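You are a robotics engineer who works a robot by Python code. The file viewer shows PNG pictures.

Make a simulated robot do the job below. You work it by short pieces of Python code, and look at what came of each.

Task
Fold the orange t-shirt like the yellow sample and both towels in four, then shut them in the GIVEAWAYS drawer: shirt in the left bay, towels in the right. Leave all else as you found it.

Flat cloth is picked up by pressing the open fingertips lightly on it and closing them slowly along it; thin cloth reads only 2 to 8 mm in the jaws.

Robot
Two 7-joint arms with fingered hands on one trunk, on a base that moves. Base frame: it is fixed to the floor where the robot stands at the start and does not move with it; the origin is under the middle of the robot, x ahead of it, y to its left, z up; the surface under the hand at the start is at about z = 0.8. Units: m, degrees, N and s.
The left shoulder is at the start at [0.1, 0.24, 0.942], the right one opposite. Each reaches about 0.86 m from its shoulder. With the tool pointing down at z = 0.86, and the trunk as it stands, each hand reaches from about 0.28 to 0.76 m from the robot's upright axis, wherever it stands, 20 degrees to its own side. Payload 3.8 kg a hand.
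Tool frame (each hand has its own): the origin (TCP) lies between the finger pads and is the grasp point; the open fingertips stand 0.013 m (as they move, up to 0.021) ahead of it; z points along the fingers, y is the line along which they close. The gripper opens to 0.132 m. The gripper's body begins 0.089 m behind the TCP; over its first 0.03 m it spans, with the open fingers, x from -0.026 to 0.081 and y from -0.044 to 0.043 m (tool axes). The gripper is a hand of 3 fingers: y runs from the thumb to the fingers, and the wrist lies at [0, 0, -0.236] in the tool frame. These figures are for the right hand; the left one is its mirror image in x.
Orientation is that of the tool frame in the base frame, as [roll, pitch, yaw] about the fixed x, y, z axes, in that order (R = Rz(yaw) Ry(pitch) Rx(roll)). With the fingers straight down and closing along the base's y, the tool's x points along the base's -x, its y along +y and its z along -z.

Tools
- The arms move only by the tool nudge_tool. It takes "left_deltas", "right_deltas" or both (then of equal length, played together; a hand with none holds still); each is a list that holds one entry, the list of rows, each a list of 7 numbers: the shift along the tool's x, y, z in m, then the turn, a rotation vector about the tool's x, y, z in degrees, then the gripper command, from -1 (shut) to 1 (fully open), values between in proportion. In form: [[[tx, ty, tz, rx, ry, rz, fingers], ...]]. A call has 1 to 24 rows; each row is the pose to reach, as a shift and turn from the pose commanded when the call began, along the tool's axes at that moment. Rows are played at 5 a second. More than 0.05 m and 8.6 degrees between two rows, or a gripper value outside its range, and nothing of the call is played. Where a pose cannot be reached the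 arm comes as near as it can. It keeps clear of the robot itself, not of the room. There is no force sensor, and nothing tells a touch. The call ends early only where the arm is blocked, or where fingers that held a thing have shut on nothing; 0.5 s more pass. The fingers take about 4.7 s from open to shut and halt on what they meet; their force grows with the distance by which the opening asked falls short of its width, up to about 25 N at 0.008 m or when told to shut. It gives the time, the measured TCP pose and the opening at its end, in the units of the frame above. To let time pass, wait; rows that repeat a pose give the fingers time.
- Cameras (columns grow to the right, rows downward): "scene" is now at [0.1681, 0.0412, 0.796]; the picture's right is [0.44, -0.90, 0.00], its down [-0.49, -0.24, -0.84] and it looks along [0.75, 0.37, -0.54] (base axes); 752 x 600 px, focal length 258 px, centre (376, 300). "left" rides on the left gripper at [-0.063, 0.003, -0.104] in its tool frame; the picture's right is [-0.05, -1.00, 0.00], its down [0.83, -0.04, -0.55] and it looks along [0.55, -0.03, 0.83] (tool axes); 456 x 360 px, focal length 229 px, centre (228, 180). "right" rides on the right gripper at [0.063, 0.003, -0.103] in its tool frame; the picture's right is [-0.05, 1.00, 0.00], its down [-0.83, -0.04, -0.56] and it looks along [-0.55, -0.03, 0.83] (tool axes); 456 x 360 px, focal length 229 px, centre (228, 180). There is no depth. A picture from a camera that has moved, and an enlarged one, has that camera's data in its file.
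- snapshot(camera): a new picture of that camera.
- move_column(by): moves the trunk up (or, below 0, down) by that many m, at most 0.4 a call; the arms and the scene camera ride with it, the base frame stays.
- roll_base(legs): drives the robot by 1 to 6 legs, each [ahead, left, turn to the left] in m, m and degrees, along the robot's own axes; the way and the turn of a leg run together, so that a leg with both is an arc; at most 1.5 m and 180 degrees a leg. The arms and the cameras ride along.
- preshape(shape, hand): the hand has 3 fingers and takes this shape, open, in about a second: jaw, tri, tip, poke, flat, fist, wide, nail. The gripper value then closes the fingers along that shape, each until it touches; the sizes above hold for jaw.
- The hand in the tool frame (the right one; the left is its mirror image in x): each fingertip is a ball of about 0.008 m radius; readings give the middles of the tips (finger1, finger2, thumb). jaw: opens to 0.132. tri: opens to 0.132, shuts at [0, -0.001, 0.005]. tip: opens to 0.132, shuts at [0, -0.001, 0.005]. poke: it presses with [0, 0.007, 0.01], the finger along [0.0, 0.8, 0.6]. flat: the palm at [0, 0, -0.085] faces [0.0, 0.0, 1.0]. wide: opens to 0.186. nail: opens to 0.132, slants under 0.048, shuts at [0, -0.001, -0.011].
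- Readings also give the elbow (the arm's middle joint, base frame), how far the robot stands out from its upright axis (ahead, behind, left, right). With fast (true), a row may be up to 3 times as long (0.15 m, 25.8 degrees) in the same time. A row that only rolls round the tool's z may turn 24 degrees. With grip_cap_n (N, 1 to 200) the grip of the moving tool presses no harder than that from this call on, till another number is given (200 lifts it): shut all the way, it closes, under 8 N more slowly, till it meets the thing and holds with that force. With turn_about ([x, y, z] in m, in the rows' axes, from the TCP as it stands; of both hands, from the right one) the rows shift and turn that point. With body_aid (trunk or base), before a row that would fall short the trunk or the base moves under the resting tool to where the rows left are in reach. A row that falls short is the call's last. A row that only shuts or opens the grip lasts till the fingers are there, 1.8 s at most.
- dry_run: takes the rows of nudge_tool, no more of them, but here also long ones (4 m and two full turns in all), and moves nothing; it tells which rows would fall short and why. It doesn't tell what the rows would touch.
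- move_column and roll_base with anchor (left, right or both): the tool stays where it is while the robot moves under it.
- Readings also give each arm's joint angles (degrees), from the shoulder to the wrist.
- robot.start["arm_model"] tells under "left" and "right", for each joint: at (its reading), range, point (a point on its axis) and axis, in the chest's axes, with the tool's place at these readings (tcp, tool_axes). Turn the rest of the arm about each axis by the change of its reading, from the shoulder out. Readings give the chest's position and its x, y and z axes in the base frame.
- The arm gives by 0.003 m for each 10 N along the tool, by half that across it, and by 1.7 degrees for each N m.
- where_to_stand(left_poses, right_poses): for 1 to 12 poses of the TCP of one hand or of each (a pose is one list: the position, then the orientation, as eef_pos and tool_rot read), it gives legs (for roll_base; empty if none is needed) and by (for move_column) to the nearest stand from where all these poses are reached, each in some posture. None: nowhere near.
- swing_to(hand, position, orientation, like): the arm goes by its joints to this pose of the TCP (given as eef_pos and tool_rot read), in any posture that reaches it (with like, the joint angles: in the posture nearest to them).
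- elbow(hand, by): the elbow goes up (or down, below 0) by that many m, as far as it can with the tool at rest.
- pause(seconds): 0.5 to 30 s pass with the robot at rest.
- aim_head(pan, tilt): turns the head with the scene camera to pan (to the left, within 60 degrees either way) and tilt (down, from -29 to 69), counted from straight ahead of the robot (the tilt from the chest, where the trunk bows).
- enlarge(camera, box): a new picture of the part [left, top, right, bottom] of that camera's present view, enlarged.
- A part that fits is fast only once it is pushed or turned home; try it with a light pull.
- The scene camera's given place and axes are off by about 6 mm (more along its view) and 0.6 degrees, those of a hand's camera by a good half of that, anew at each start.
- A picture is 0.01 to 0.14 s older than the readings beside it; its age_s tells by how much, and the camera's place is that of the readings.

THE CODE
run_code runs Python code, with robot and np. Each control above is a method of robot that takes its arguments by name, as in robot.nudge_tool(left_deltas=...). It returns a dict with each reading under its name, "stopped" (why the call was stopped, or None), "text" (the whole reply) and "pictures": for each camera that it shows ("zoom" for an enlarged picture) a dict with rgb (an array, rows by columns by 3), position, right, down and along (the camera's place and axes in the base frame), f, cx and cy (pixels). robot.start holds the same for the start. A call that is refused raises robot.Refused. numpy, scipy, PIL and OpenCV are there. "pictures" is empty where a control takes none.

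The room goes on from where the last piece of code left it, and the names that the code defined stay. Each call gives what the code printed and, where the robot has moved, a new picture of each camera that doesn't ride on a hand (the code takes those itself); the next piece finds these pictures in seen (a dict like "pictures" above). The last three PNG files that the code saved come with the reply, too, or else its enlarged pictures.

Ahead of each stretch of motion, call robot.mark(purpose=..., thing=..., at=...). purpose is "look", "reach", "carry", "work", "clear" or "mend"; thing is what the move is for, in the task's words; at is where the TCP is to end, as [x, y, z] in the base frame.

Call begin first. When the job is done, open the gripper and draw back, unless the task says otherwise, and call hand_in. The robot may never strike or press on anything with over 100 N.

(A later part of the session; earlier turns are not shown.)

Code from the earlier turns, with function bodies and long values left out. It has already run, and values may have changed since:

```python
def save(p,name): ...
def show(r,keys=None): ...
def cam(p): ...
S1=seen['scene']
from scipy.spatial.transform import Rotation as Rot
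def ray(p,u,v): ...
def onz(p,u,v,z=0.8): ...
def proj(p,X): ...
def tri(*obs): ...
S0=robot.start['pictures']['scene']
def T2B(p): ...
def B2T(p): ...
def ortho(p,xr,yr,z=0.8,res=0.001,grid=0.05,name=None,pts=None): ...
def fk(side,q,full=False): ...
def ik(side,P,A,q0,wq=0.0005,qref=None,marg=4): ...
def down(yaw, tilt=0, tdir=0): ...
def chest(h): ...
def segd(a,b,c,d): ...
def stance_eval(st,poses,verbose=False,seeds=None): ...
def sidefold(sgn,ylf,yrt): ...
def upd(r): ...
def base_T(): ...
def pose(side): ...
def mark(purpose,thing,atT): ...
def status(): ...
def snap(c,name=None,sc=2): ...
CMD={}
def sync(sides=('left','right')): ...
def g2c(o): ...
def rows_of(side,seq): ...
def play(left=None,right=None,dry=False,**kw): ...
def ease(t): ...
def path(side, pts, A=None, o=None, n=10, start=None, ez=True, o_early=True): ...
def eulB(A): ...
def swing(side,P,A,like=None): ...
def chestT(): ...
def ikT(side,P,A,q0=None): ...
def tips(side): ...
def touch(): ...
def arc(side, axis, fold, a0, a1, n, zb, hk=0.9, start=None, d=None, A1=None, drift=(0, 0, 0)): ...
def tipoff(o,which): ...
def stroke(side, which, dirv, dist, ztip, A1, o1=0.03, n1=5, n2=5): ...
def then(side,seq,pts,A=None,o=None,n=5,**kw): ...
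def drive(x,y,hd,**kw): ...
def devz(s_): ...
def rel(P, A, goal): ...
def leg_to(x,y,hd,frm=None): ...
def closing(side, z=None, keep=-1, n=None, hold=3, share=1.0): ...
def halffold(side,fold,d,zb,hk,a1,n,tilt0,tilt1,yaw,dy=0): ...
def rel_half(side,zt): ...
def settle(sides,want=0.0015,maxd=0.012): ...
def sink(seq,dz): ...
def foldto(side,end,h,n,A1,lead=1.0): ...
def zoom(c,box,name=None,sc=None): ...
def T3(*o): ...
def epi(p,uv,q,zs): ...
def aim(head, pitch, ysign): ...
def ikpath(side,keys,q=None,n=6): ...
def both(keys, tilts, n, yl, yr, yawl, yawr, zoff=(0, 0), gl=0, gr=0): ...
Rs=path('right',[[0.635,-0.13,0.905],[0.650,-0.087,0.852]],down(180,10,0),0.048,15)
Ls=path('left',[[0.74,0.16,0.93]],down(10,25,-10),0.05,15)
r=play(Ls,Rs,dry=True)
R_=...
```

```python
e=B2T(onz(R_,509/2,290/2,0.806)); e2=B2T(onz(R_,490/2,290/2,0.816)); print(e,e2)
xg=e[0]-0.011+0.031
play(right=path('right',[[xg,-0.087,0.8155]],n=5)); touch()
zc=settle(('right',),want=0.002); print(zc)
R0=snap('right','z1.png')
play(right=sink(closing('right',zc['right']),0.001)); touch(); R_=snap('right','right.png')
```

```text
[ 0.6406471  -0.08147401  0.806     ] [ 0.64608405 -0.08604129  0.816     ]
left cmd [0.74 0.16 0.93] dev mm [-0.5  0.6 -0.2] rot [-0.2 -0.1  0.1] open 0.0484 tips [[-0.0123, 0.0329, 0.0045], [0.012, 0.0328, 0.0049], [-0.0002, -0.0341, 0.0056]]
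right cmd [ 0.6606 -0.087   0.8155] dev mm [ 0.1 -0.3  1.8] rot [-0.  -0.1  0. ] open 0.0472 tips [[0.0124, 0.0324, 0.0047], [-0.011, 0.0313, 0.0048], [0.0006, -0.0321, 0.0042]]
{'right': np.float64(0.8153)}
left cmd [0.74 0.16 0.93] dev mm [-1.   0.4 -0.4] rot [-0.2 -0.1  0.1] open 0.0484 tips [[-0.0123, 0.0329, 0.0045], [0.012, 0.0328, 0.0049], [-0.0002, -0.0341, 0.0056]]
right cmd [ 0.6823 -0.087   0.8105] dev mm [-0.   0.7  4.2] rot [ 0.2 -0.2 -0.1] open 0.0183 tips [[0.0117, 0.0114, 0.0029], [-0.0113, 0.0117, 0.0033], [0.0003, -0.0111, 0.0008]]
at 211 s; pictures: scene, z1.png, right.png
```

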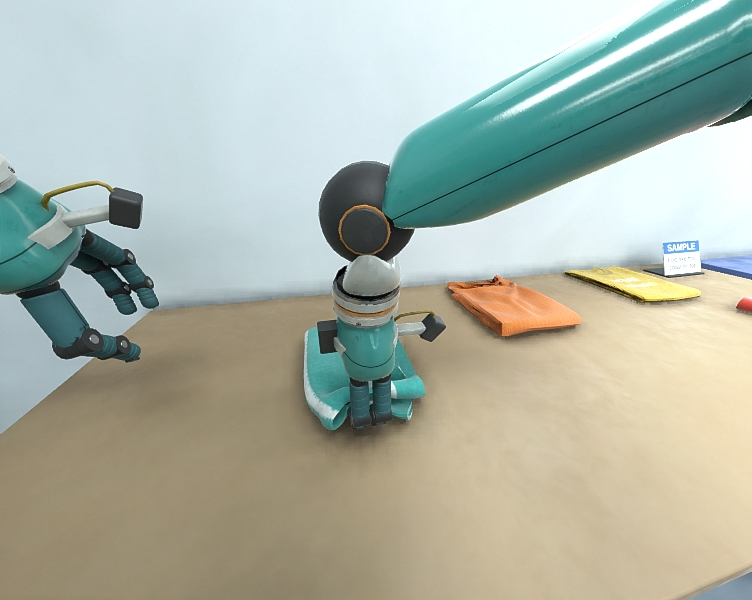

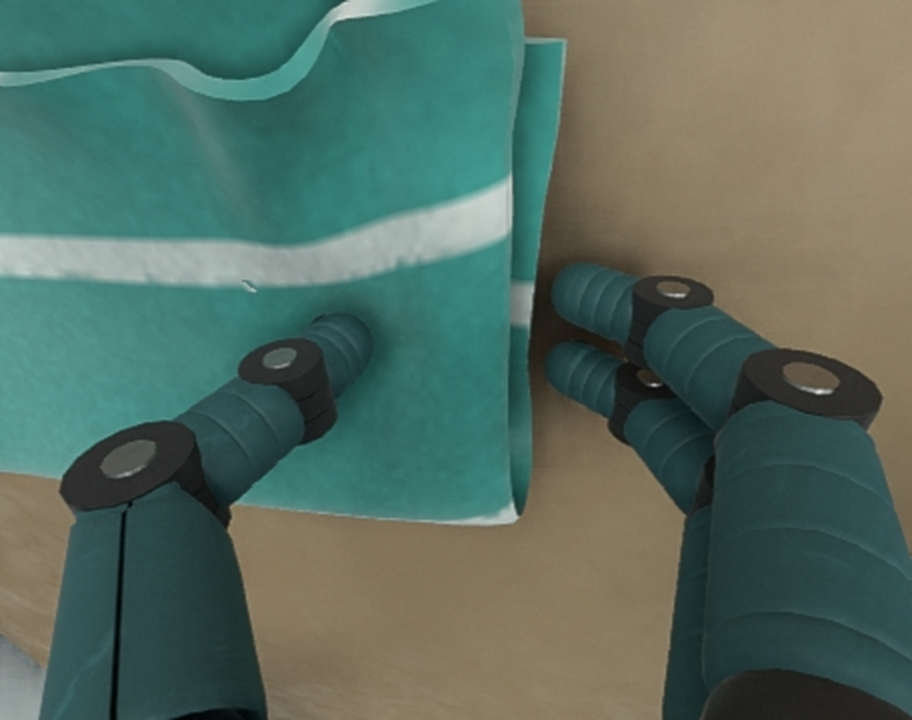

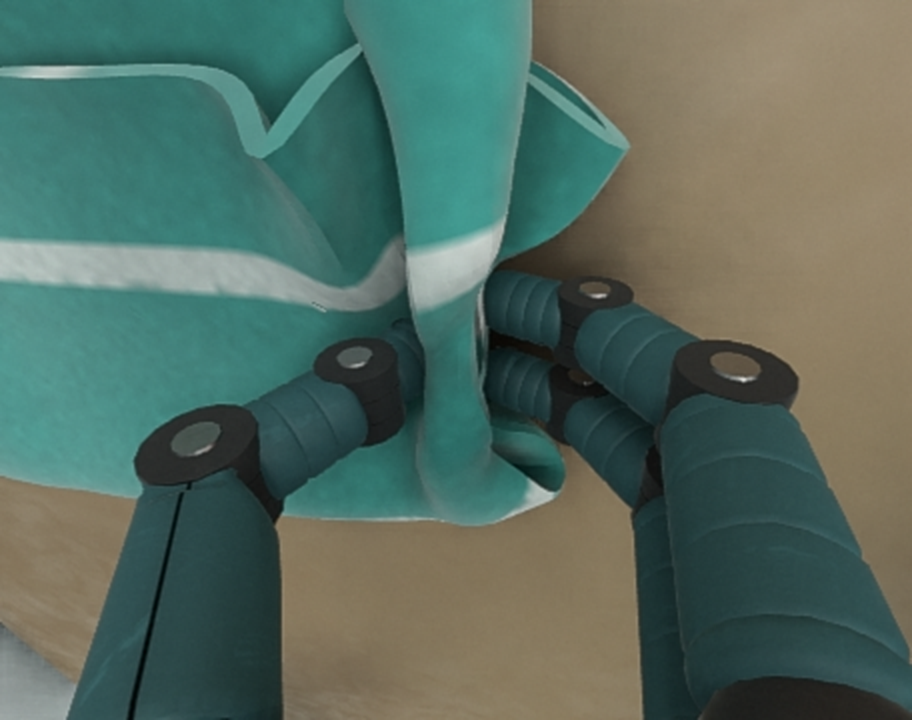

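```python
mark('carry','green towel',[0.72,-0.15,1.04])
Rs=path('right',[[0.70,-0.087,0.87],[0.75,-0.09,0.97],[0.72,-0.15,1.045]],down(180,12,0),0,14)
r=play(right=Rs,dry=True)
if 'short' not in r['text']:
    play(right=Rs); touch(); R_=snap('right','right.png'); L=snap('left','left.png')
```

```text
every row is in reach
right fingertips at the last pose, as now bent (base frame): [[0.712, 0.149, 1.039], [0.702, 0.171, 1.039], [0.727, 0.169, 1.046]]
left cmd [0.74 0.16 0.93] dev mm [ 0.   0.6 -0.3] rot [-0.2 -0.1  0.1] open 0.0484 tips [[-0.0123, 0.0329, 0.0045], [0.012, 0.0328, 0.0049], [-0.0002, -0.0341, 0.0056]]
right cmd [ 0.72  -0.15   1.045] dev mm [-0.   0.2 -0.6] rot [-0.1  0.2 -0.2] open 0.0164 tips [[0.0118, 0.0115, 0.003], [-0.012, 0.0108, 0.0029], [0.0003, -0.0111, 0.0008]]
at 216 s; pictures: scene, right.png, left.png
```

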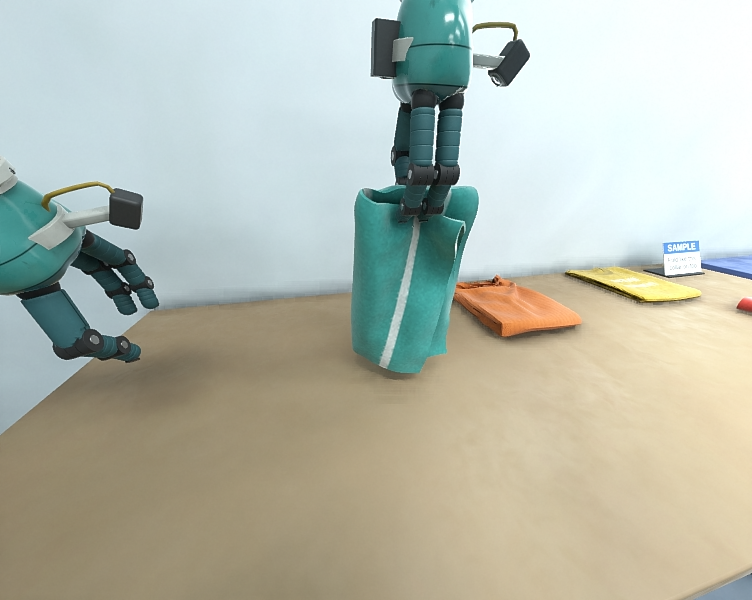

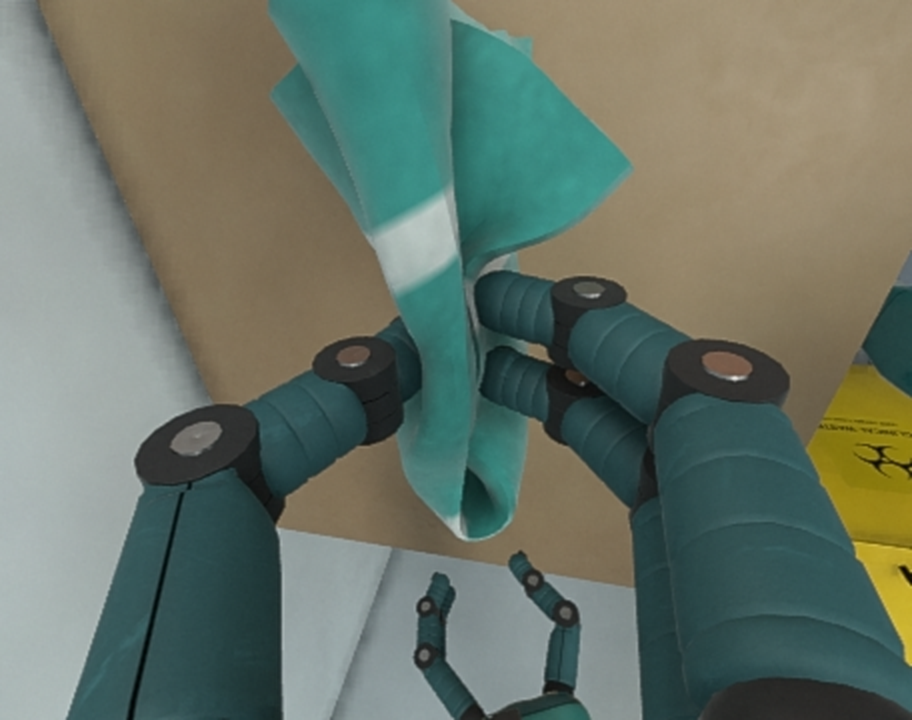

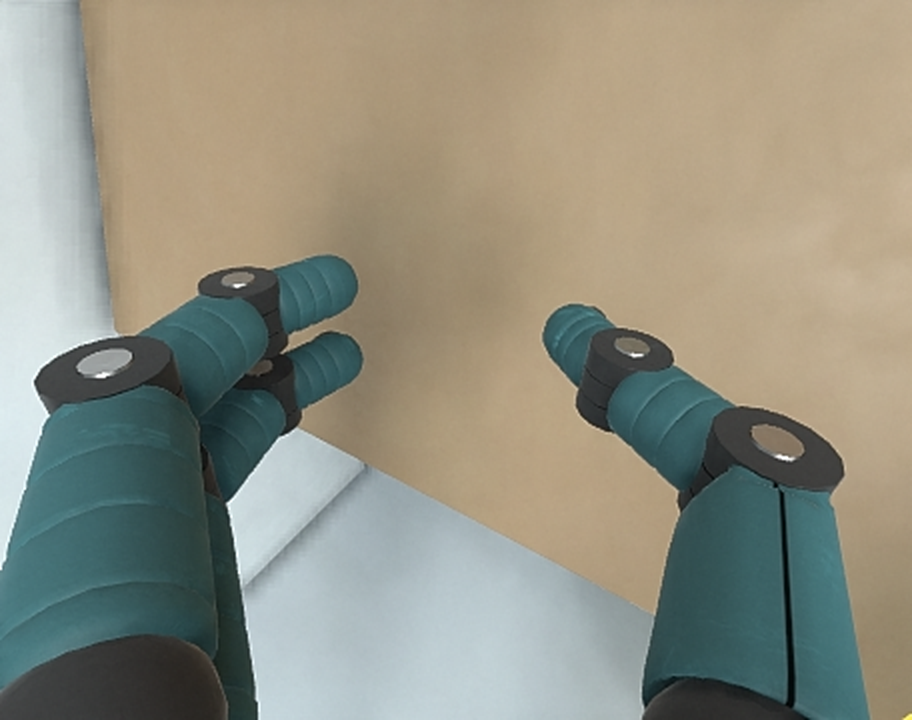

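```python
mark('reach','GIVEAWAYS drawer handle',[0.36,-0.04,0.93])
drive(-0.10,-0.32,0); upd(robot.aim_head(pan=25,tilt=50)); status()
S=snap('scene'); c=proj(S,T2B([0.432,-0.012,0.663])); print(c); ZS=zoom('scene',[c[0]-80,c[1]-70,c[0]+80,c[1]+58],'z2.png')
for yaw in (0,180):
    print(yaw); ikpath('left',[([0.38,-0.012,0.69],down(yaw,68,0)),([0.44,-0.012,0.66],down(yaw,68,0)),([0.25,-0.012,0.66],down(yaw,68,0)),([0.08,-0.012,0.66],down(yaw,68,0))],n=8)
```

```text
t 222.4 stopped None base [-0.1   -0.328  0.8  ] chest z 1.1827
  left [ 0.3492 -0.0565  0.9294] y [0.83 0.4  0.4 ] z [ 0.42  0.03 -0.91] open 0.0484 q [79.2, 80.2, -80.5, 126.4, -118.0, 66.0, -84.1]
  right [ 0.4033 -0.3629  1.0447] y [-0.95 -0.23 -0.21] z [ 0.21  0.05 -0.98] open 0.0144 q [109.5, 43.6, -85.4, 92.0, 97.3, -77.1, -122.1]
[329.18596884 255.01142728]
0
left [ 0.38 -0.01  0.69] rot 48 [  -0.   27.  -12.   87. -160.    7. -168.] err 0.04
left [ 0.44 -0.01  0.66] rot 0 [  12.   25.  -15.   68. -160.    1. -168.] err 0.039
left [ 0.25 -0.01  0.66] rot 0 [ -18.   29.  -13.   94. -160.   -4. -168.] err 0.05
left [ 0.08 -0.01  0.66] rot 0 [ -40.   31.  -15.   98. -160.  -22. -168.] err 0.062
180
left [ 0.38 -0.01  0.69] rot 159 [  -2.   11.    0.   89. -160.   11.  -10.] err 0.0
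left [ 0.44 -0.01  0.66] rot 0 [  10.   12.   -1.   70. -158.    4.   -9.] err 0.0
left [ 0.25 -0.01  0.66] rot 0 [ -21.   14.   -6.   95. -158.   -1.   -9.] err 0.0
left [ 0.08 -0.01  0.66] rot 0 [ -42.   20.  -12.  100. -159.  -21.   -7.] err 0.0
at 224 s; pictures: scene, z2.png
```

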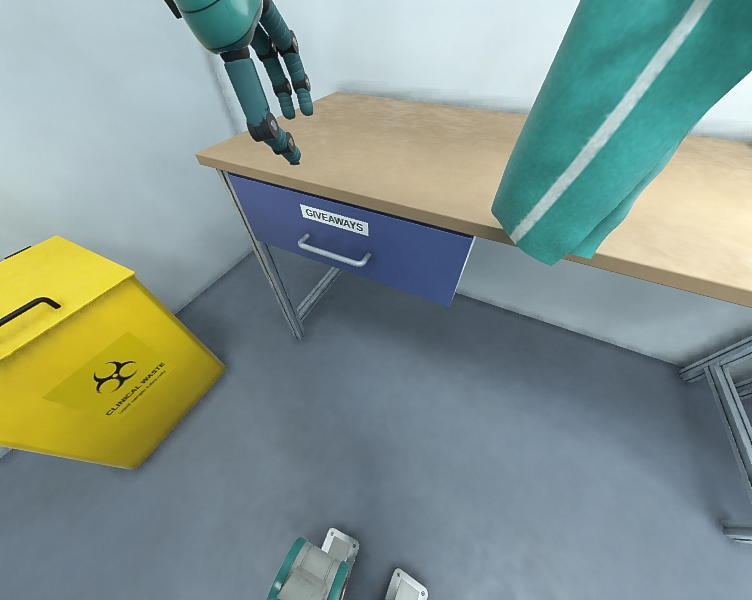

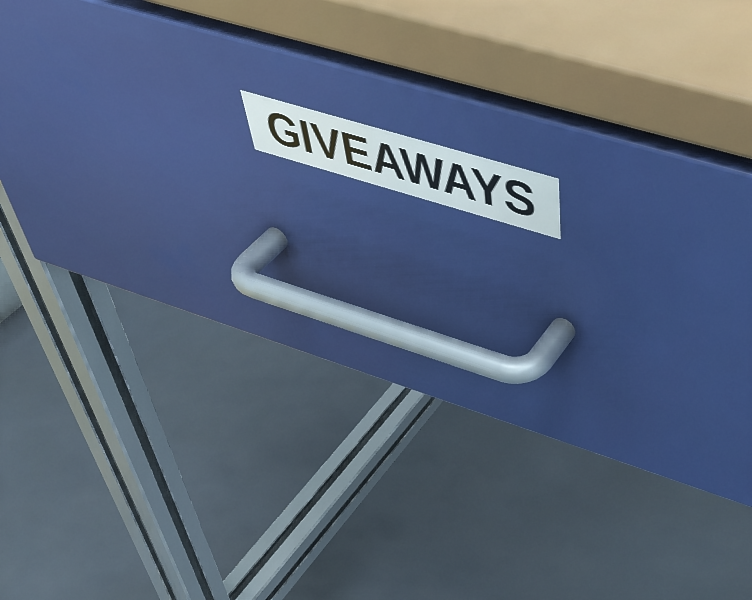

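```python
print('mount L',T3((ZS,277,236),(S0,298,260),(S1,314,406)))
print('mount R',T3((ZS,564,327),(S0,429,261),(S1,409,408)))
print('bend L',T3((ZS,243,277),(S0,294,271),(S1,311,423)))
print('bend R',T3((ZS,519,368),(S0,431,272),(S1,409,425)))
for uv in [(277,236),(564,327),(270,289),(490,364)]: print(np.round(B2T(onz(ZS,*uv,0.663)),4))
o,_=ray(ZS,380,326); print('bar dia',25/ZS['f']*np.dot(T2B([0.432,-0.012,0.663])-o,ZS['along']))
```

```text
mount L (array([0.467, 0.071, 0.663]), [[np.float64(-2.8), np.float64(5.2)], [np.float64(0.8), np.float64(-0.6)], [np.float64(-0.1), np.float64(-1.3)]])
mount R (array([ 0.466, -0.092,  0.664]), [[np.float64(-1.3), np.float64(5.7)], [np.float64(0.8), np.float64(-0.9)], [np.float64(-0.7), np.float64(-1.1)]])
bend L (array([0.435, 0.068, 0.663]), [[np.float64(-1.9), np.float64(2.0)], [np.float64(-0.0), np.float64(-0.1)], [np.float64(0.4), np.float64(-0.8)]])
bend R (array([ 0.431, -0.089,  0.667]), [[np.float64(1.8), np.float64(3.5)], [np.float64(0.5), np.float64(-1.4)], [np.float64(-1.0), np.float64(0.1)]])
[0.4708 0.072  0.663 ]
[ 0.4706 -0.0905  0.663 ]
[0.4343 0.0502 0.663 ]
[ 0.433  -0.0717  0.663 ]
bar dia 0.011698302683833867
at 224 s; pictures: none, as the robot has not moved
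```

```python
P0,A0=CMD['left']; AH=down(180,68,0)
Ls=path('left',[[0.35,-0.03,0.78],[0.385,-0.012,0.682]],AH,0.032,24)
print([np.round(a[:,2],2).tolist() for _,a,_ in Ls[::5]], np.round(Ls[11][1][:,1],2), max(np.degrees(Rot.from_matrix(Ls[i+1][1]@Ls[i][1].T).magnitude()) for i in range(23)))
Ls=path('left',[[0.35,-0.03,0.78],[0.385,-0.012,0.682]],AH,0.032,28)
r=play(Ls,dry=True)
if 'short' not in r['text']:
    mark('reach','GIVEAWAYS drawer handle',[0.44,-0.012,0.661])
    play(Ls); status(); L=snap('left','left.png')
```

```text
[[0.43, 0.01, -0.9], [0.49, -0.15, -0.86], [0.65, -0.28, -0.71], [0.83, -0.23, -0.51], [0.92, -0.07, -0.4]] [ 0.06  0.94 -0.34] 8.743329960557508
every row is in reach
left fingertips at the last pose, as now bent (base frame): [[0.343, 0.158, 0.65], [0.353, 0.136, 0.65], [0.371, 0.158, 0.712]]
t 231.4 stopped None base [-0.1   -0.328  0.8  ] chest z 1.1825
  left [ 0.3846 -0.0118  0.6821] y [-0.37 -0.   -0.93] z [ 0.93  0.   -0.37] open 0.032 q [-1.1, 7.7, 3.7, 86.0, -145.8, 11.1, -27.3]
  right [ 0.4034 -0.363   1.0448] y [-0.95 -0.23 -0.21] z [ 0.21  0.05 -0.98] open 0.0144 q [109.6, 43.7, -85.4, 92.1, 97.3, -77.2, -122.0]
at 231 s; pictures: scene, left.png
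```

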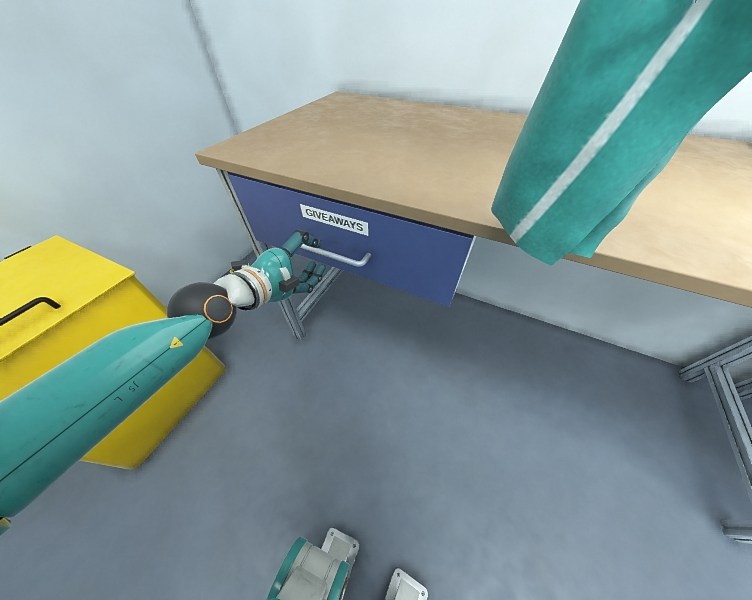

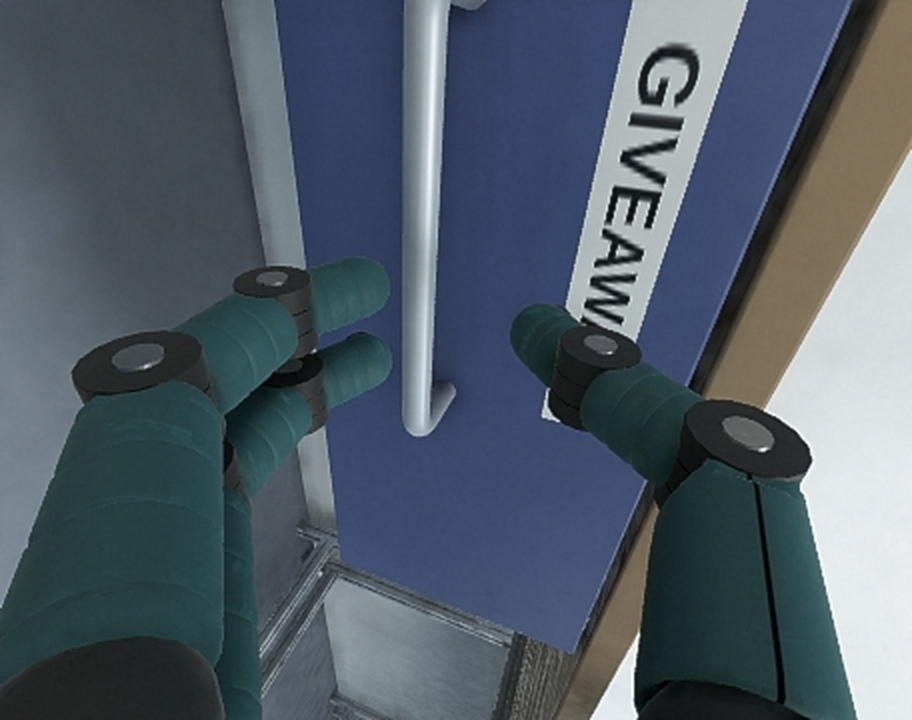

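```python
def onx(p,u,v,x):
    o,d=ray(p,u,v); o=B2T(o); d=B2T(d); return o+d*(x-o[0])/d[0]
for uv in [(426,20),(421,250),(419,420)]: print(np.round(onx(L,uv[0]/2,uv[1]/2,0.432),4))
print(T3((L,419/2,422/2),(ZS,519,368)), T3((L,447/2,390/2),(ZS,564,327)))
```

```text
[0.432  0.0589 0.6505]
[ 0.432  -0.0082  0.6496]
[ 0.432  -0.0895  0.6493]
(array([ 0.433, -0.086,  0.656]), [[np.float64(7.4), np.float64(-2.9)], [np.float64(-0.2), np.float64(15.9)]]) (array([ 0.468, -0.092,  0.656]), [[np.float64(6.6), np.float64(-2.6)], [np.float64(0.8), np.float64(15.8)]])
at 231 s; pictures: none, as the robot has not moved
```

```python
play(path('left',[[0.405,-0.012,0.665],[0.439,-0.012,0.651]],AH,0.032,7)); touch(); L=snap('left','left.png'); zoom('scene',[280,205,400,300],'z2.png');
```

```text
left cmd [ 0.439 -0.012  0.651] dev mm [-0.2  0.2 -0.1] rot [ 0.2 -0.2 -0. ] open 0.032 tips [[-0.012, 0.0238, 0.0045], [0.0126, 0.0245, 0.005], [0.0006, -0.0257, 0.0041]]
right cmd [ 0.4031 -0.3632  1.045 ] dev mm [ 0.4  0.4 -0.3] rot [-0.   0.1 -0. ] open 0.0144 tips [[0.0118, 0.0115, 0.003], [-0.0119, 0.0102, 0.003], [-0.0001, -0.0108, 0.0017]]
at 233 s; pictures: scene, left.png, z2.png
```

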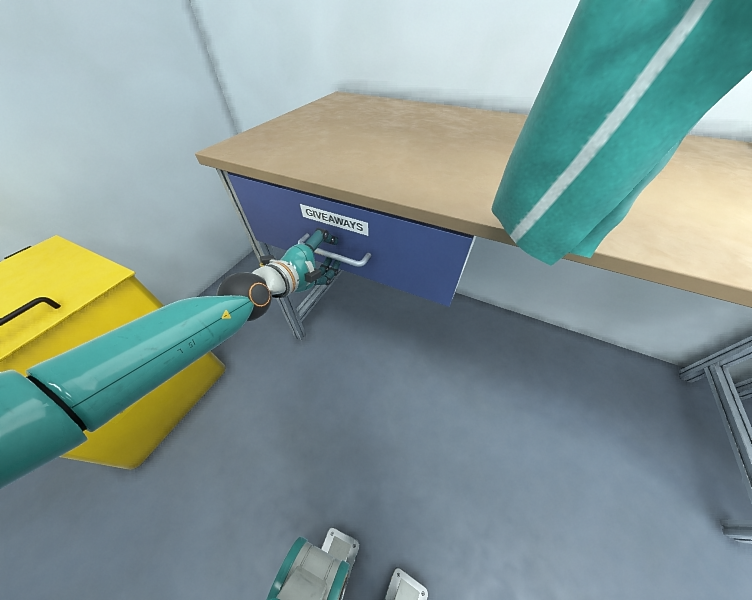

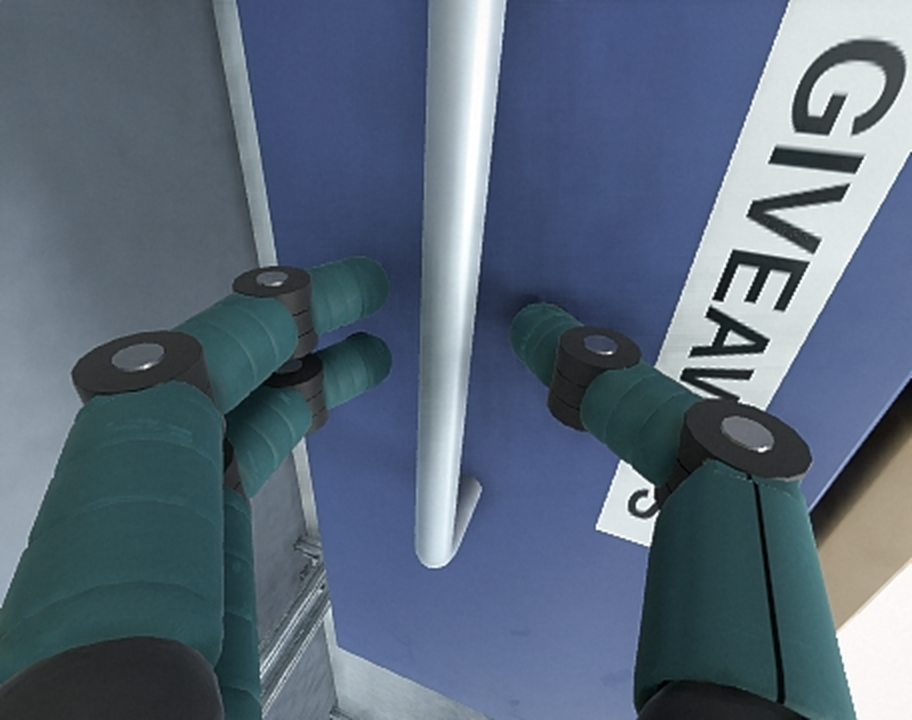

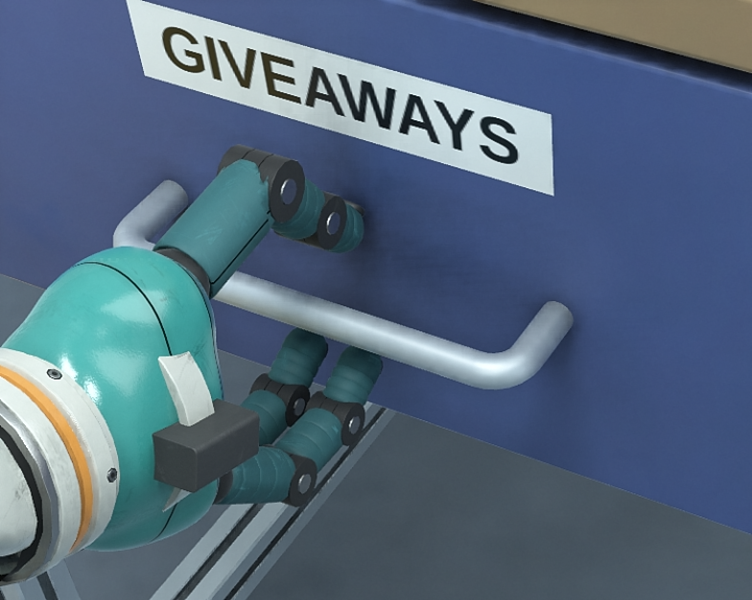

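```python
P,A=CMD['left']; play([(P,A,o) for o in (0.025,0.019,0.013,0.006,0,0,0)]); touch()
mark('work','GIVEAWAYS drawer: pull open',[0.09,-0.012,0.651])
play(path('left',[[0.409,-0.012,0.651]],n=5)); touch(); L=snap('left','left.png')
```

```text
left cmd [ 0.439 -0.012  0.651] dev mm [2.2 0.4 1.2] rot [-0.  0.  0.] open 0.0 tips [[-0.0121, 0.0024, 0.0044], [0.0122, 0.0014, 0.0034], [0.0003, -0.0022, 0.0022]]
right cmd [ 0.4031 -0.3632  1.045 ] dev mm [ 0.4  0.2 -0.7] rot [-0.   0.1 -0. ] open 0.0144 tips [[0.0118, 0.0115, 0.003], [-0.0119, 0.0102, 0.003], [-0.0001, -0.0108, 0.0017]]
left cmd [ 0.409 -0.012  0.651] dev mm [6.1 0.3 1.6] rot [ 0.  -0.2 -0. ] open 0.0 tips [[-0.0121, 0.0024, 0.0044], [0.0122, 0.0014, 0.0034], [0.0003, -0.0022, 0.0022]]
right cmd [ 0.4031 -0.3632  1.045 ] dev mm [ 0.8  0.3 -0.8] rot [-0.   0.1 -0. ] open 0.0144 tips [[0.0118, 0.0115, 0.003], [-0.0119, 0.0102, 0.003], [-0.0001, -0.0108, 0.0017]]
at 239 s; pictures: scene, left.png
```

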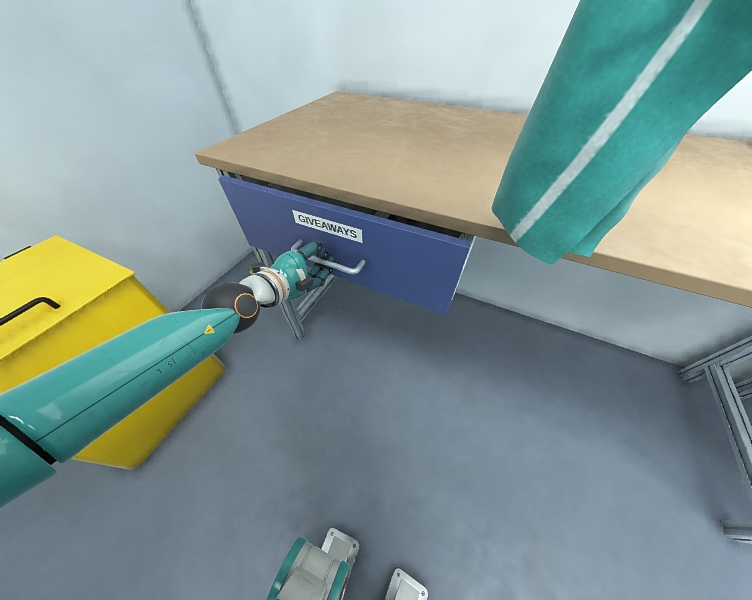

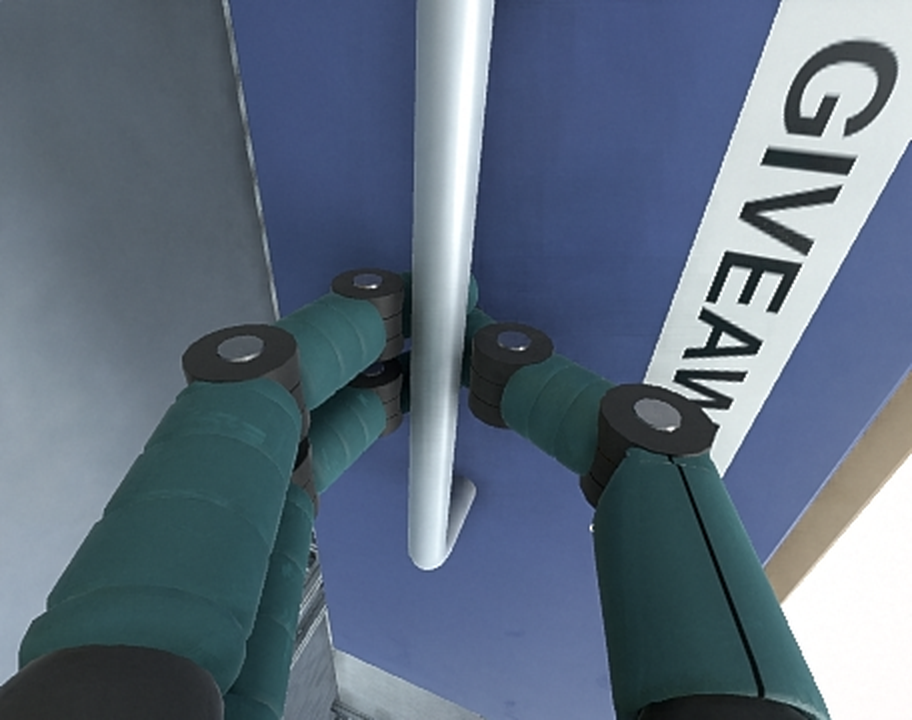

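```python
Ls=path('left',[[0.185,-0.012,0.652]],n=14)
r=play(Ls,dry=True)
if 'short' not in r['text']:
    play(Ls); touch(); status()
```

```text
every row is in reach
left fingertips at the last pose, as now bent (base frame): [[0.171, 0.079, 0.649], [0.18, 0.057, 0.649], [0.176, 0.068, 0.653]]
left cmd [ 0.185 -0.012  0.652] dev mm [5.9 0.9 2.7] rot [ 0.1 -0.3  0.1] open 0.0 tips [[-0.0119, 0.0009, 0.0044], [0.0122, 0.0014, 0.0034], [0.0003, -0.0022, 0.0022]]
right cmd [ 0.4031 -0.3632  1.045 ] dev mm [ 0.8  0.2 -0.8] rot [-0.   0.1 -0. ] open 0.0144 tips [[0.0118, 0.0115, 0.003], [-0.0119, 0.0102, 0.003], [-0.0001, -0.0108, 0.0017]]
t 241.8 stopped None base [-0.1   -0.328  0.8  ] chest z 1.1821
  left [ 0.1909 -0.0111  0.6547] y [-0.37  0.   -0.93] z [ 0.93  0.   -0.37] open 0.0 q [-27.8, 19.4, -11.5, 97.2, -135.7, -10.2, -28.2]
  right [ 0.404  -0.363   1.0442] y [-0.95 -0.23 -0.21] z [ 0.21  0.05 -0.98] open 0.0144 q [109.6, 43.7, -85.4, 92.1, 97.3, -77.2, -122.0]
at 242 s; pictures: scene
```

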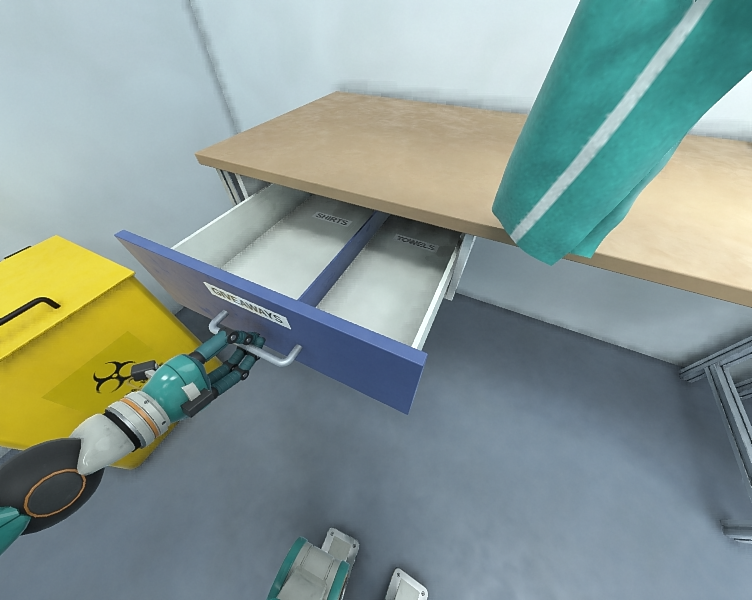

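```python
for x in (0.15,0.115,0.085):
    Ls=path('left',[[x,-0.0115,0.653]],n=4,ez=False)
    r=play(Ls,dry=True)
    if 'short' in r['text']: break
    r=play(Ls); d=pose('left')[0][0]-x; print(x,d)
    if r['stopped'] or d>0.0095: break
touch(); status()
```

```text
every row is in reach
left fingertips at the last pose, as now bent (base frame): [[0.139, 0.065, 0.651], [0.148, 0.042, 0.65], [0.144, 0.054, 0.654]]
0.15 0.0064207081287573076
every row is in reach
left fingertips at the last pose, as now bent (base frame): [[0.108, 0.05, 0.651], [0.116, 0.028, 0.65], [0.112, 0.039, 0.654]]
0.115 0.006240309767414007
every row is in reach
left fingertips at the last pose, as now bent (base frame): [[0.08, 0.038, 0.651], [0.089, 0.015, 0.65], [0.085, 0.026, 0.655]]
0.085 0.006801589712317188
left cmd [ 0.085  -0.0115  0.653 ] dev mm [6.8 1.  2.7] rot [ 0.1 -0.4 -0. ] open 0.0 tips [[-0.0119, 0.0009, 0.0044], [0.0119, 0.0007, 0.0036], [0.0003, -0.0022, 0.0022]]
right cmd [ 0.4031 -0.3632  1.045 ] dev mm [ 0.8 -0.  -0.7] rot [-0.   0.1 -0. ] open 0.0144 tips [[0.0118, 0.0115, 0.003], [-0.0119, 0.0102, 0.003], [-0.0001, -0.0108, 0.0017]]
t 246.0 stopped None base [-0.1   -0.328  0.8  ] chest z 1.1825
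  left [ 0.0918 -0.0105  0.6557] y [-0.37  0.   -0.93] z [ 0.93  0.   -0.37] open 0.0 q [-38.9, 25.8, -18.2, 98.3, -139.0, -23.9, -22.4]
  right [ 0.4039 -0.3632  1.0443] y [-0.95 -0.23 -0.21] z [ 0.21  0.05 -0.98] open 0.0144 q [109.5, 43.6, -85.5, 91.9, 97.3, -77.1, -122.1]
at 246 s; pictures: scene
```

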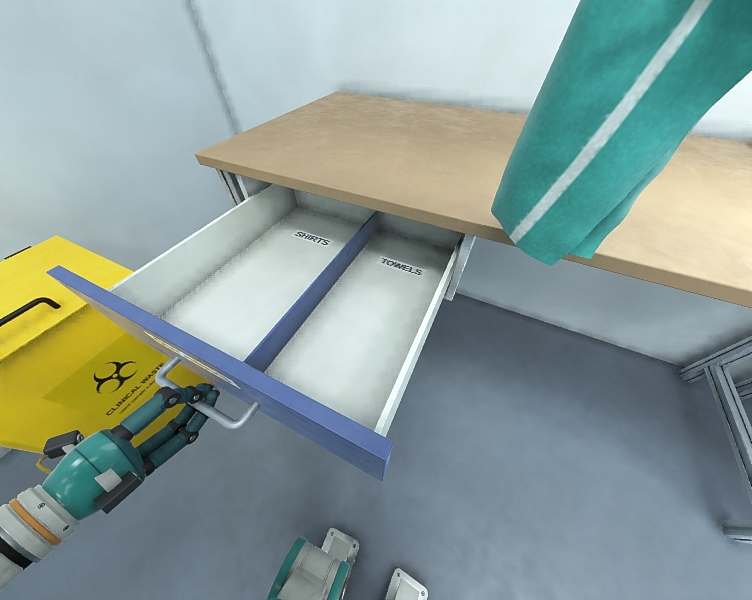

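```python
S=seen['scene']; Sp=dict(S); Sp['position']=np.array(S['position'])+T2B([-0.099,0,0])
for n,a,b in [('TOWELS',(402,266),(417,243)),('SHIRTS',(312,239),(332,219)),('front TR',(390,441),(425,354)),('front TL',(47,272),(114,236))]: print(n,T3((S,*a),(Sp,*b)))
for n,uv in [('back L floor',(296,207)),('left floor',(160,316)),('div floor R',(268,372)),('div floor R back',(380,228)),('back R',(452,250))]: print(n,np.round(B2T(onz(S,*uv,0.607)),3))
for z in (0.65,0.68,0.72): print(z,'div top',np.round(B2T(onz(S,247,361,z)),3),np.round(B2T(onz(S,377,213,z)),3))
for z in (0.72,0.74,0.76): print(z,'walls',np.round(B2T(onz(S,110,289,z)),3),np.round(B2T(onz(S,272,186,z)),3),np.round(B2T(onz(S,380,432,z)),3),np.round(B2T(onz(S,462,237,z)),3))
P,A=CMD['left']; P=P+[0.006,0,0.002]
Ls=[(P,A,o) for o in (0.008,0.014,0.02,0.026,0.03,0.03)]
Ls=then('left',Ls,[P+[-0.045,0.0,0.02],[0.045,-0.02,0.78],[0.14,-0.03,0.90],[0.26,-0.05,0.92]],down(180,20,0),0.046,16)
r=play(Ls,dry=True)
if 'short' not in r['text']:
    mark('clear','GIVEAWAYS drawer handle',[0.26,-0.05,0.92])
    play(Ls); status()
```

```text
TOWELS (array([ 0.518, -0.154,  0.616]), [[np.float64(0.4), np.float64(0.3)], [np.float64(-0.4), np.float64(-0.2)]])
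SHIRTS (array([0.503, 0.092, 0.625]), [[np.float64(-0.2), np.float64(-0.2)], [np.float64(0.2), np.float64(0.2)]])
front TR (array([ 0.134, -0.283,  0.767]), [[np.float64(0.2), np.float64(0.1)], [np.float64(-0.1), np.float64(-0.1)]])
front TL (array([0.121, 0.275, 0.763]), [[np.float64(-0.0), np.float64(-0.0)], [np.float64(0.0), np.float64(0.0)]])
back L floor [0.634 0.245 0.607]
left floor [0.173 0.241 0.607]
div floor R [ 0.173 -0.041  0.607]
div floor R back [ 0.646 -0.036  0.607]
back R [ 0.639 -0.244  0.607]
0.65 div top [ 0.164 -0.023  0.65 ] [ 0.648 -0.025  0.65 ]
0.68 div top [ 0.158 -0.044  0.68 ] [ 0.604 -0.046  0.68 ]
0.72 div top [ 0.149 -0.073  0.72 ] [ 0.545 -0.074  0.72 ]
0.72 walls [0.15  0.224 0.72 ] [0.542 0.217 0.72 ] [ 0.147 -0.268  0.72 ] [ 0.539 -0.265  0.72 ]
0.74 walls [0.145 0.19  0.74 ] [0.513 0.184 0.74 ] [ 0.143 -0.269  0.74 ] [ 0.51  -0.266  0.74 ]
0.76 walls [0.141 0.157 0.76 ] [0.483 0.152 0.76 ] [ 0.139 -0.271  0.76 ] [ 0.481 -0.268  0.76 ]
left hand would fall short: row 13, 14, 15, 16, 17, 18, 19, 20, 21, 22 (row 13: joint 4 at its end (1 is at the shoulder); short by 0.007 m and 1.0 degrees; another posture of the arm reaches the last pose; with body_aid the robot looks for a place from which the rows are in reach)
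left fingertips at the last pose, as now bent (base frame): [[0.253, 0.075, 0.916], [0.263, 0.053, 0.917], [0.26, 0.065, 0.919]]
at 247 s; pictures: scene
```

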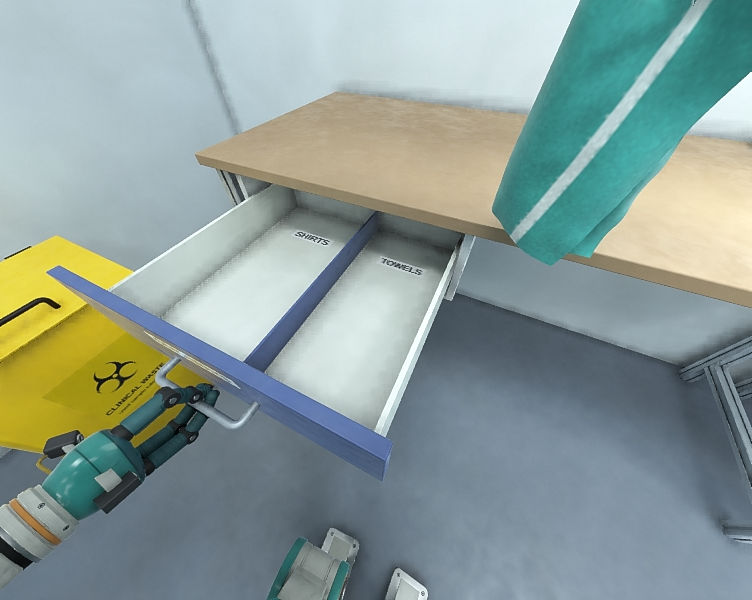

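```python
P,A=CMD['left']; P=P+[0.006,0,0.002]
Ls=[(P,A,o) for o in (0.008,0.014,0.02,0.026,0.03,0.03)]
Ls=then('left',Ls,[P+[-0.045,0.0,0.02],[0.05,0.02,0.77],[0.13,0.04,0.85]],down(180,66,0),0.04,10,ez=False)
Ls=then('left',Ls,[[0.26,0.02,0.89],[0.36,-0.03,0.92]],down(180,25,0),0.046,8,ez=False)
r=play(Ls,dry=True)
if 'short' not in r['text']:
    mark('clear','GIVEAWAYS drawer handle',[0.36,-0.03,0.92])
    play(Ls); status()
```

```text
left hand would fall short: row 18, 19, 20 (row 18: joint 4 at its end (1 is at the shoulder); short by 0.015 m and 2.0 degrees; another posture of the arm reaches the last pose; with body_aid the robot looks for a place from which the rows are in reach)
left fingertips at the last pose, as now bent (base frame): [[0.336, 0.135, 0.916], [0.345, 0.113, 0.917], [0.342, 0.125, 0.919]]
at 247 s; pictures: scene
```

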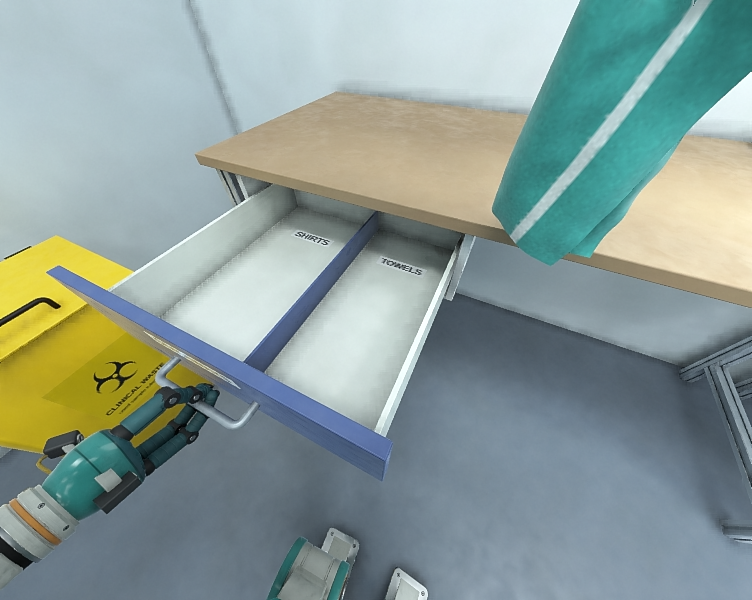

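```python
Ls=[(P,A,o) for o in (0.008,0.014,0.02,0.026,0.03,0.03)]
Ls=then('left',Ls,[P+[-0.045,0.0,0.02],[0.05,0.02,0.78],[0.14,0.05,0.855],[0.27,0.04,0.865]],down(180,66,0),0.04,13,ez=False)
Ls=then('left',Ls,[[0.40,0.0,0.91]],down(180,38,0),0.046,5,ez=False)
r=play(Ls,dry=True)
if 'short' not in r['text']:
    mark('clear','GIVEAWAYS drawer handle',[0.40,0.0,0.91])
    play(Ls); status()
```

```text
every row is in reach
left fingertips at the last pose, as now bent (base frame): [[0.36, 0.179, 0.906], [0.37, 0.157, 0.907], [0.366, 0.169, 0.91]]
t 252.9 stopped None base [-0.1   -0.328  0.8  ] chest z 1.1829
  left [ 4.008e-01 -5.000e-04  9.105e-01] y [-0.79 -0.   -0.61] z [ 0.61  0.   -0.79] open 0.046 q [23.1, 27.5, 6.0, 118.5, -155.7, 95.7, 13.1]
  right [ 0.4036 -0.3626  1.0449] y [-0.95 -0.23 -0.21] z [ 0.21  0.05 -0.98] open 0.0144 q [109.5, 43.6, -85.4, 91.9, 97.3, -77.1, -122.1]
at 253 s; pictures: scene
```

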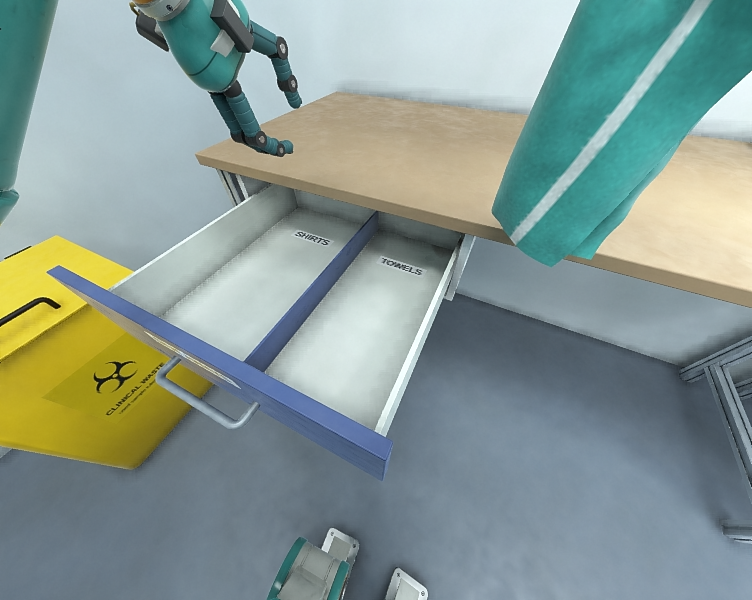

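```python
keys=[([0.42,-0.145,0.83],down(180,25,0)),([0.36,-0.145,0.75],down(180,25,0)),([0.25,-0.145,0.64],down(180,15,0)),([0.335,-0.145,0.635],down(180,28,0))]
print(stance_eval((-0.115,-0.13,0,1.18),[{'right':k} for k in keys],True,{'right':[90,45,-80,100,90,-80,-110]}))
mark('carry','green towel',[0.39,-0.16,1.045])
drive(-0.115,-0.13,0); upd(robot.aim_head(pan=0,tilt=52)); status(); R_=snap('right','right.png')
```

```text
right [ 0.42 -0.14  0.83] [ 85.  30. -88.  88.  56. -69. -94.] 0.0 0.0 elbow [ 0.23 -0.41  1.14]
right [ 0.36 -0.14  0.75] [ 77.  27. -93.  93.  44. -68. -84.] 0.0 0.0 elbow [ 0.21 -0.41  1.09]
right [ 0.25 -0.14  0.64] [ 65.  22. -98.  90.  40. -66. -79.] 0.0 0.0 elbow [ 0.18 -0.41  1.01]
right [ 0.34 -0.14  0.64] [  66.   19. -100.   79.   29.  -61.  -77.] 0.0 0.0 elbow [ 0.18 -0.39  1.01]
(np.float64(0.0), [])
t 257.8 stopped None base [-0.12  -0.137 -0.3  ] chest z 1.1826
  left [0.3909 0.188  0.9099] y [-0.79  0.01 -0.62] z [ 0.62 -0.01 -0.79] open 0.046 q [22.9, 27.4, 6.1, 118.6, -155.7, 95.5, 13.0]
  right [ 0.3887 -0.1744  1.0447] y [-0.95 -0.22 -0.21] z [ 0.21  0.04 -0.98] open 0.0144 q [109.5, 43.6, -85.5, 92.0, 97.3, -77.1, -122.1]
at 259 s; pictures: scene, right.png
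```

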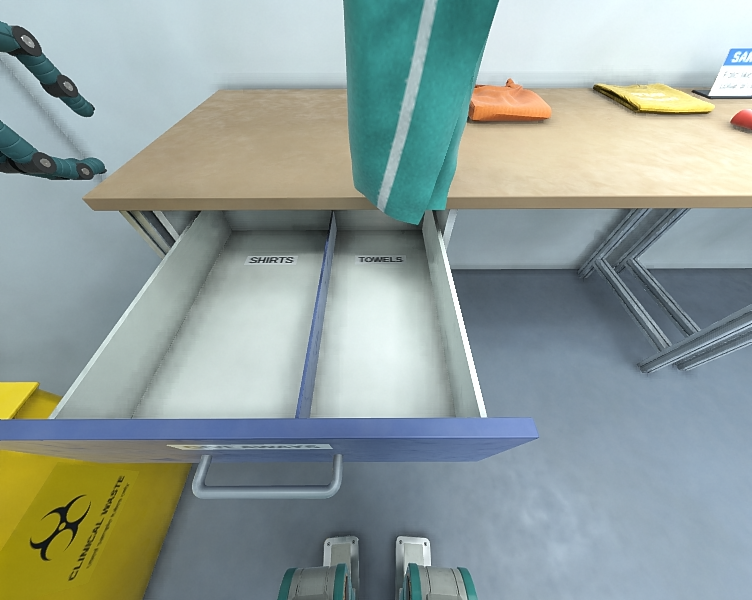

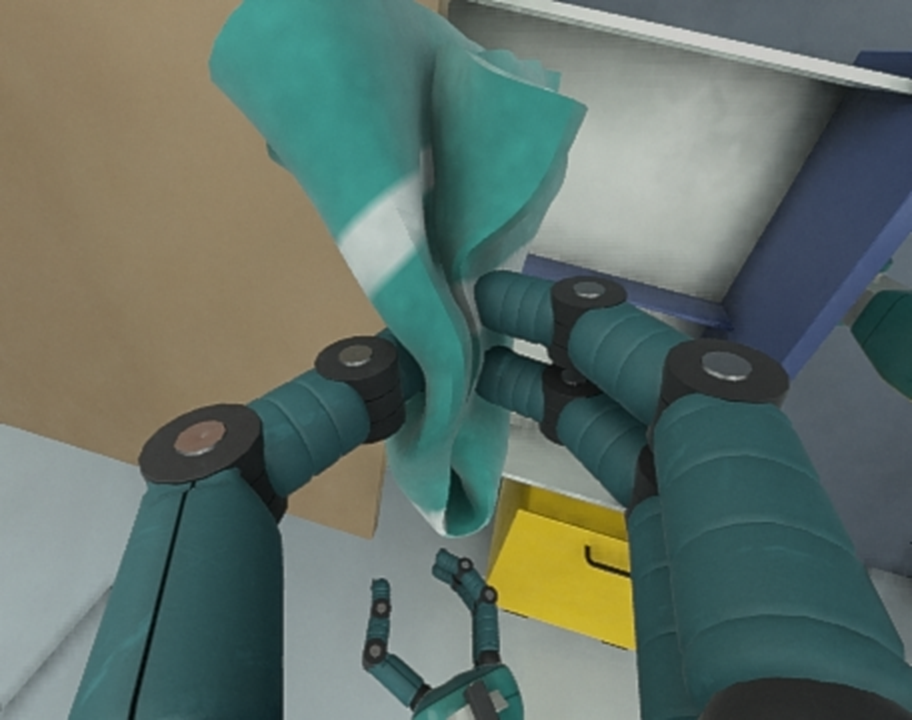

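```python
S4=seen['scene']
print('TOWELS',T3((S4,381,259),(S,402,266)),'SHIRTS',T3((S4,271,260),(S,312,239)))
print('back L floor',T3((S4,232,231),(S,296,207)))
print('front TR',T3((S4,539,437),(S,384,459)))
for n,uv in [('Lfloor',(138,410)),('div L',(296,415)),('div R',(311,415)),('R floor',(454,415)),('R floor back',(423,231)),('div back',(337,231))]: print(n,np.round(B2T(onz(S4,*uv,0.614)),3))
print('towel bottom',np.round(onx(S4,355,187,0.40),3),np.round(onx(S4,418,224,0.39),3),np.round(onx(S4,445,208,0.40),3))
ortho(S4,(0.05,0.7),(-0.35,0.35),z=0.614,name='o1.png');
```

```text
TOWELS (array([ 0.529, -0.15 ,  0.605]), [[np.float64(-0.0), np.float64(-0.2)], [np.float64(-0.0), np.float64(0.2)]]) SHIRTS (array([0.529, 0.114, 0.601]), [[np.float64(0.1), np.float64(0.3)], [np.float64(0.1), np.float64(-0.3)]])
back L floor (array([0.619, 0.231, 0.618]), [[np.float64(0.0), np.float64(-0.0)], [np.float64(-0.0), np.float64(0.0)]])
front TR (array([ 0.118, -0.284,  0.768]), [[np.float64(-0.3), np.float64(-0.9)], [np.float64(-0.3), np.float64(0.9)]])
Lfloor [0.184 0.23  0.614]
div L [ 0.176 -0.014  0.614]
div R [ 0.176 -0.037  0.614]
R floor [ 0.175 -0.254  0.614]
R floor back [ 0.623 -0.26   0.614]
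div back [ 0.624 -0.037  0.614]
towel bottom [ 0.4   -0.109  0.853] [ 0.39  -0.198  0.802] [ 0.4   -0.235  0.822]
at 259 s; pictures: o1.png
```

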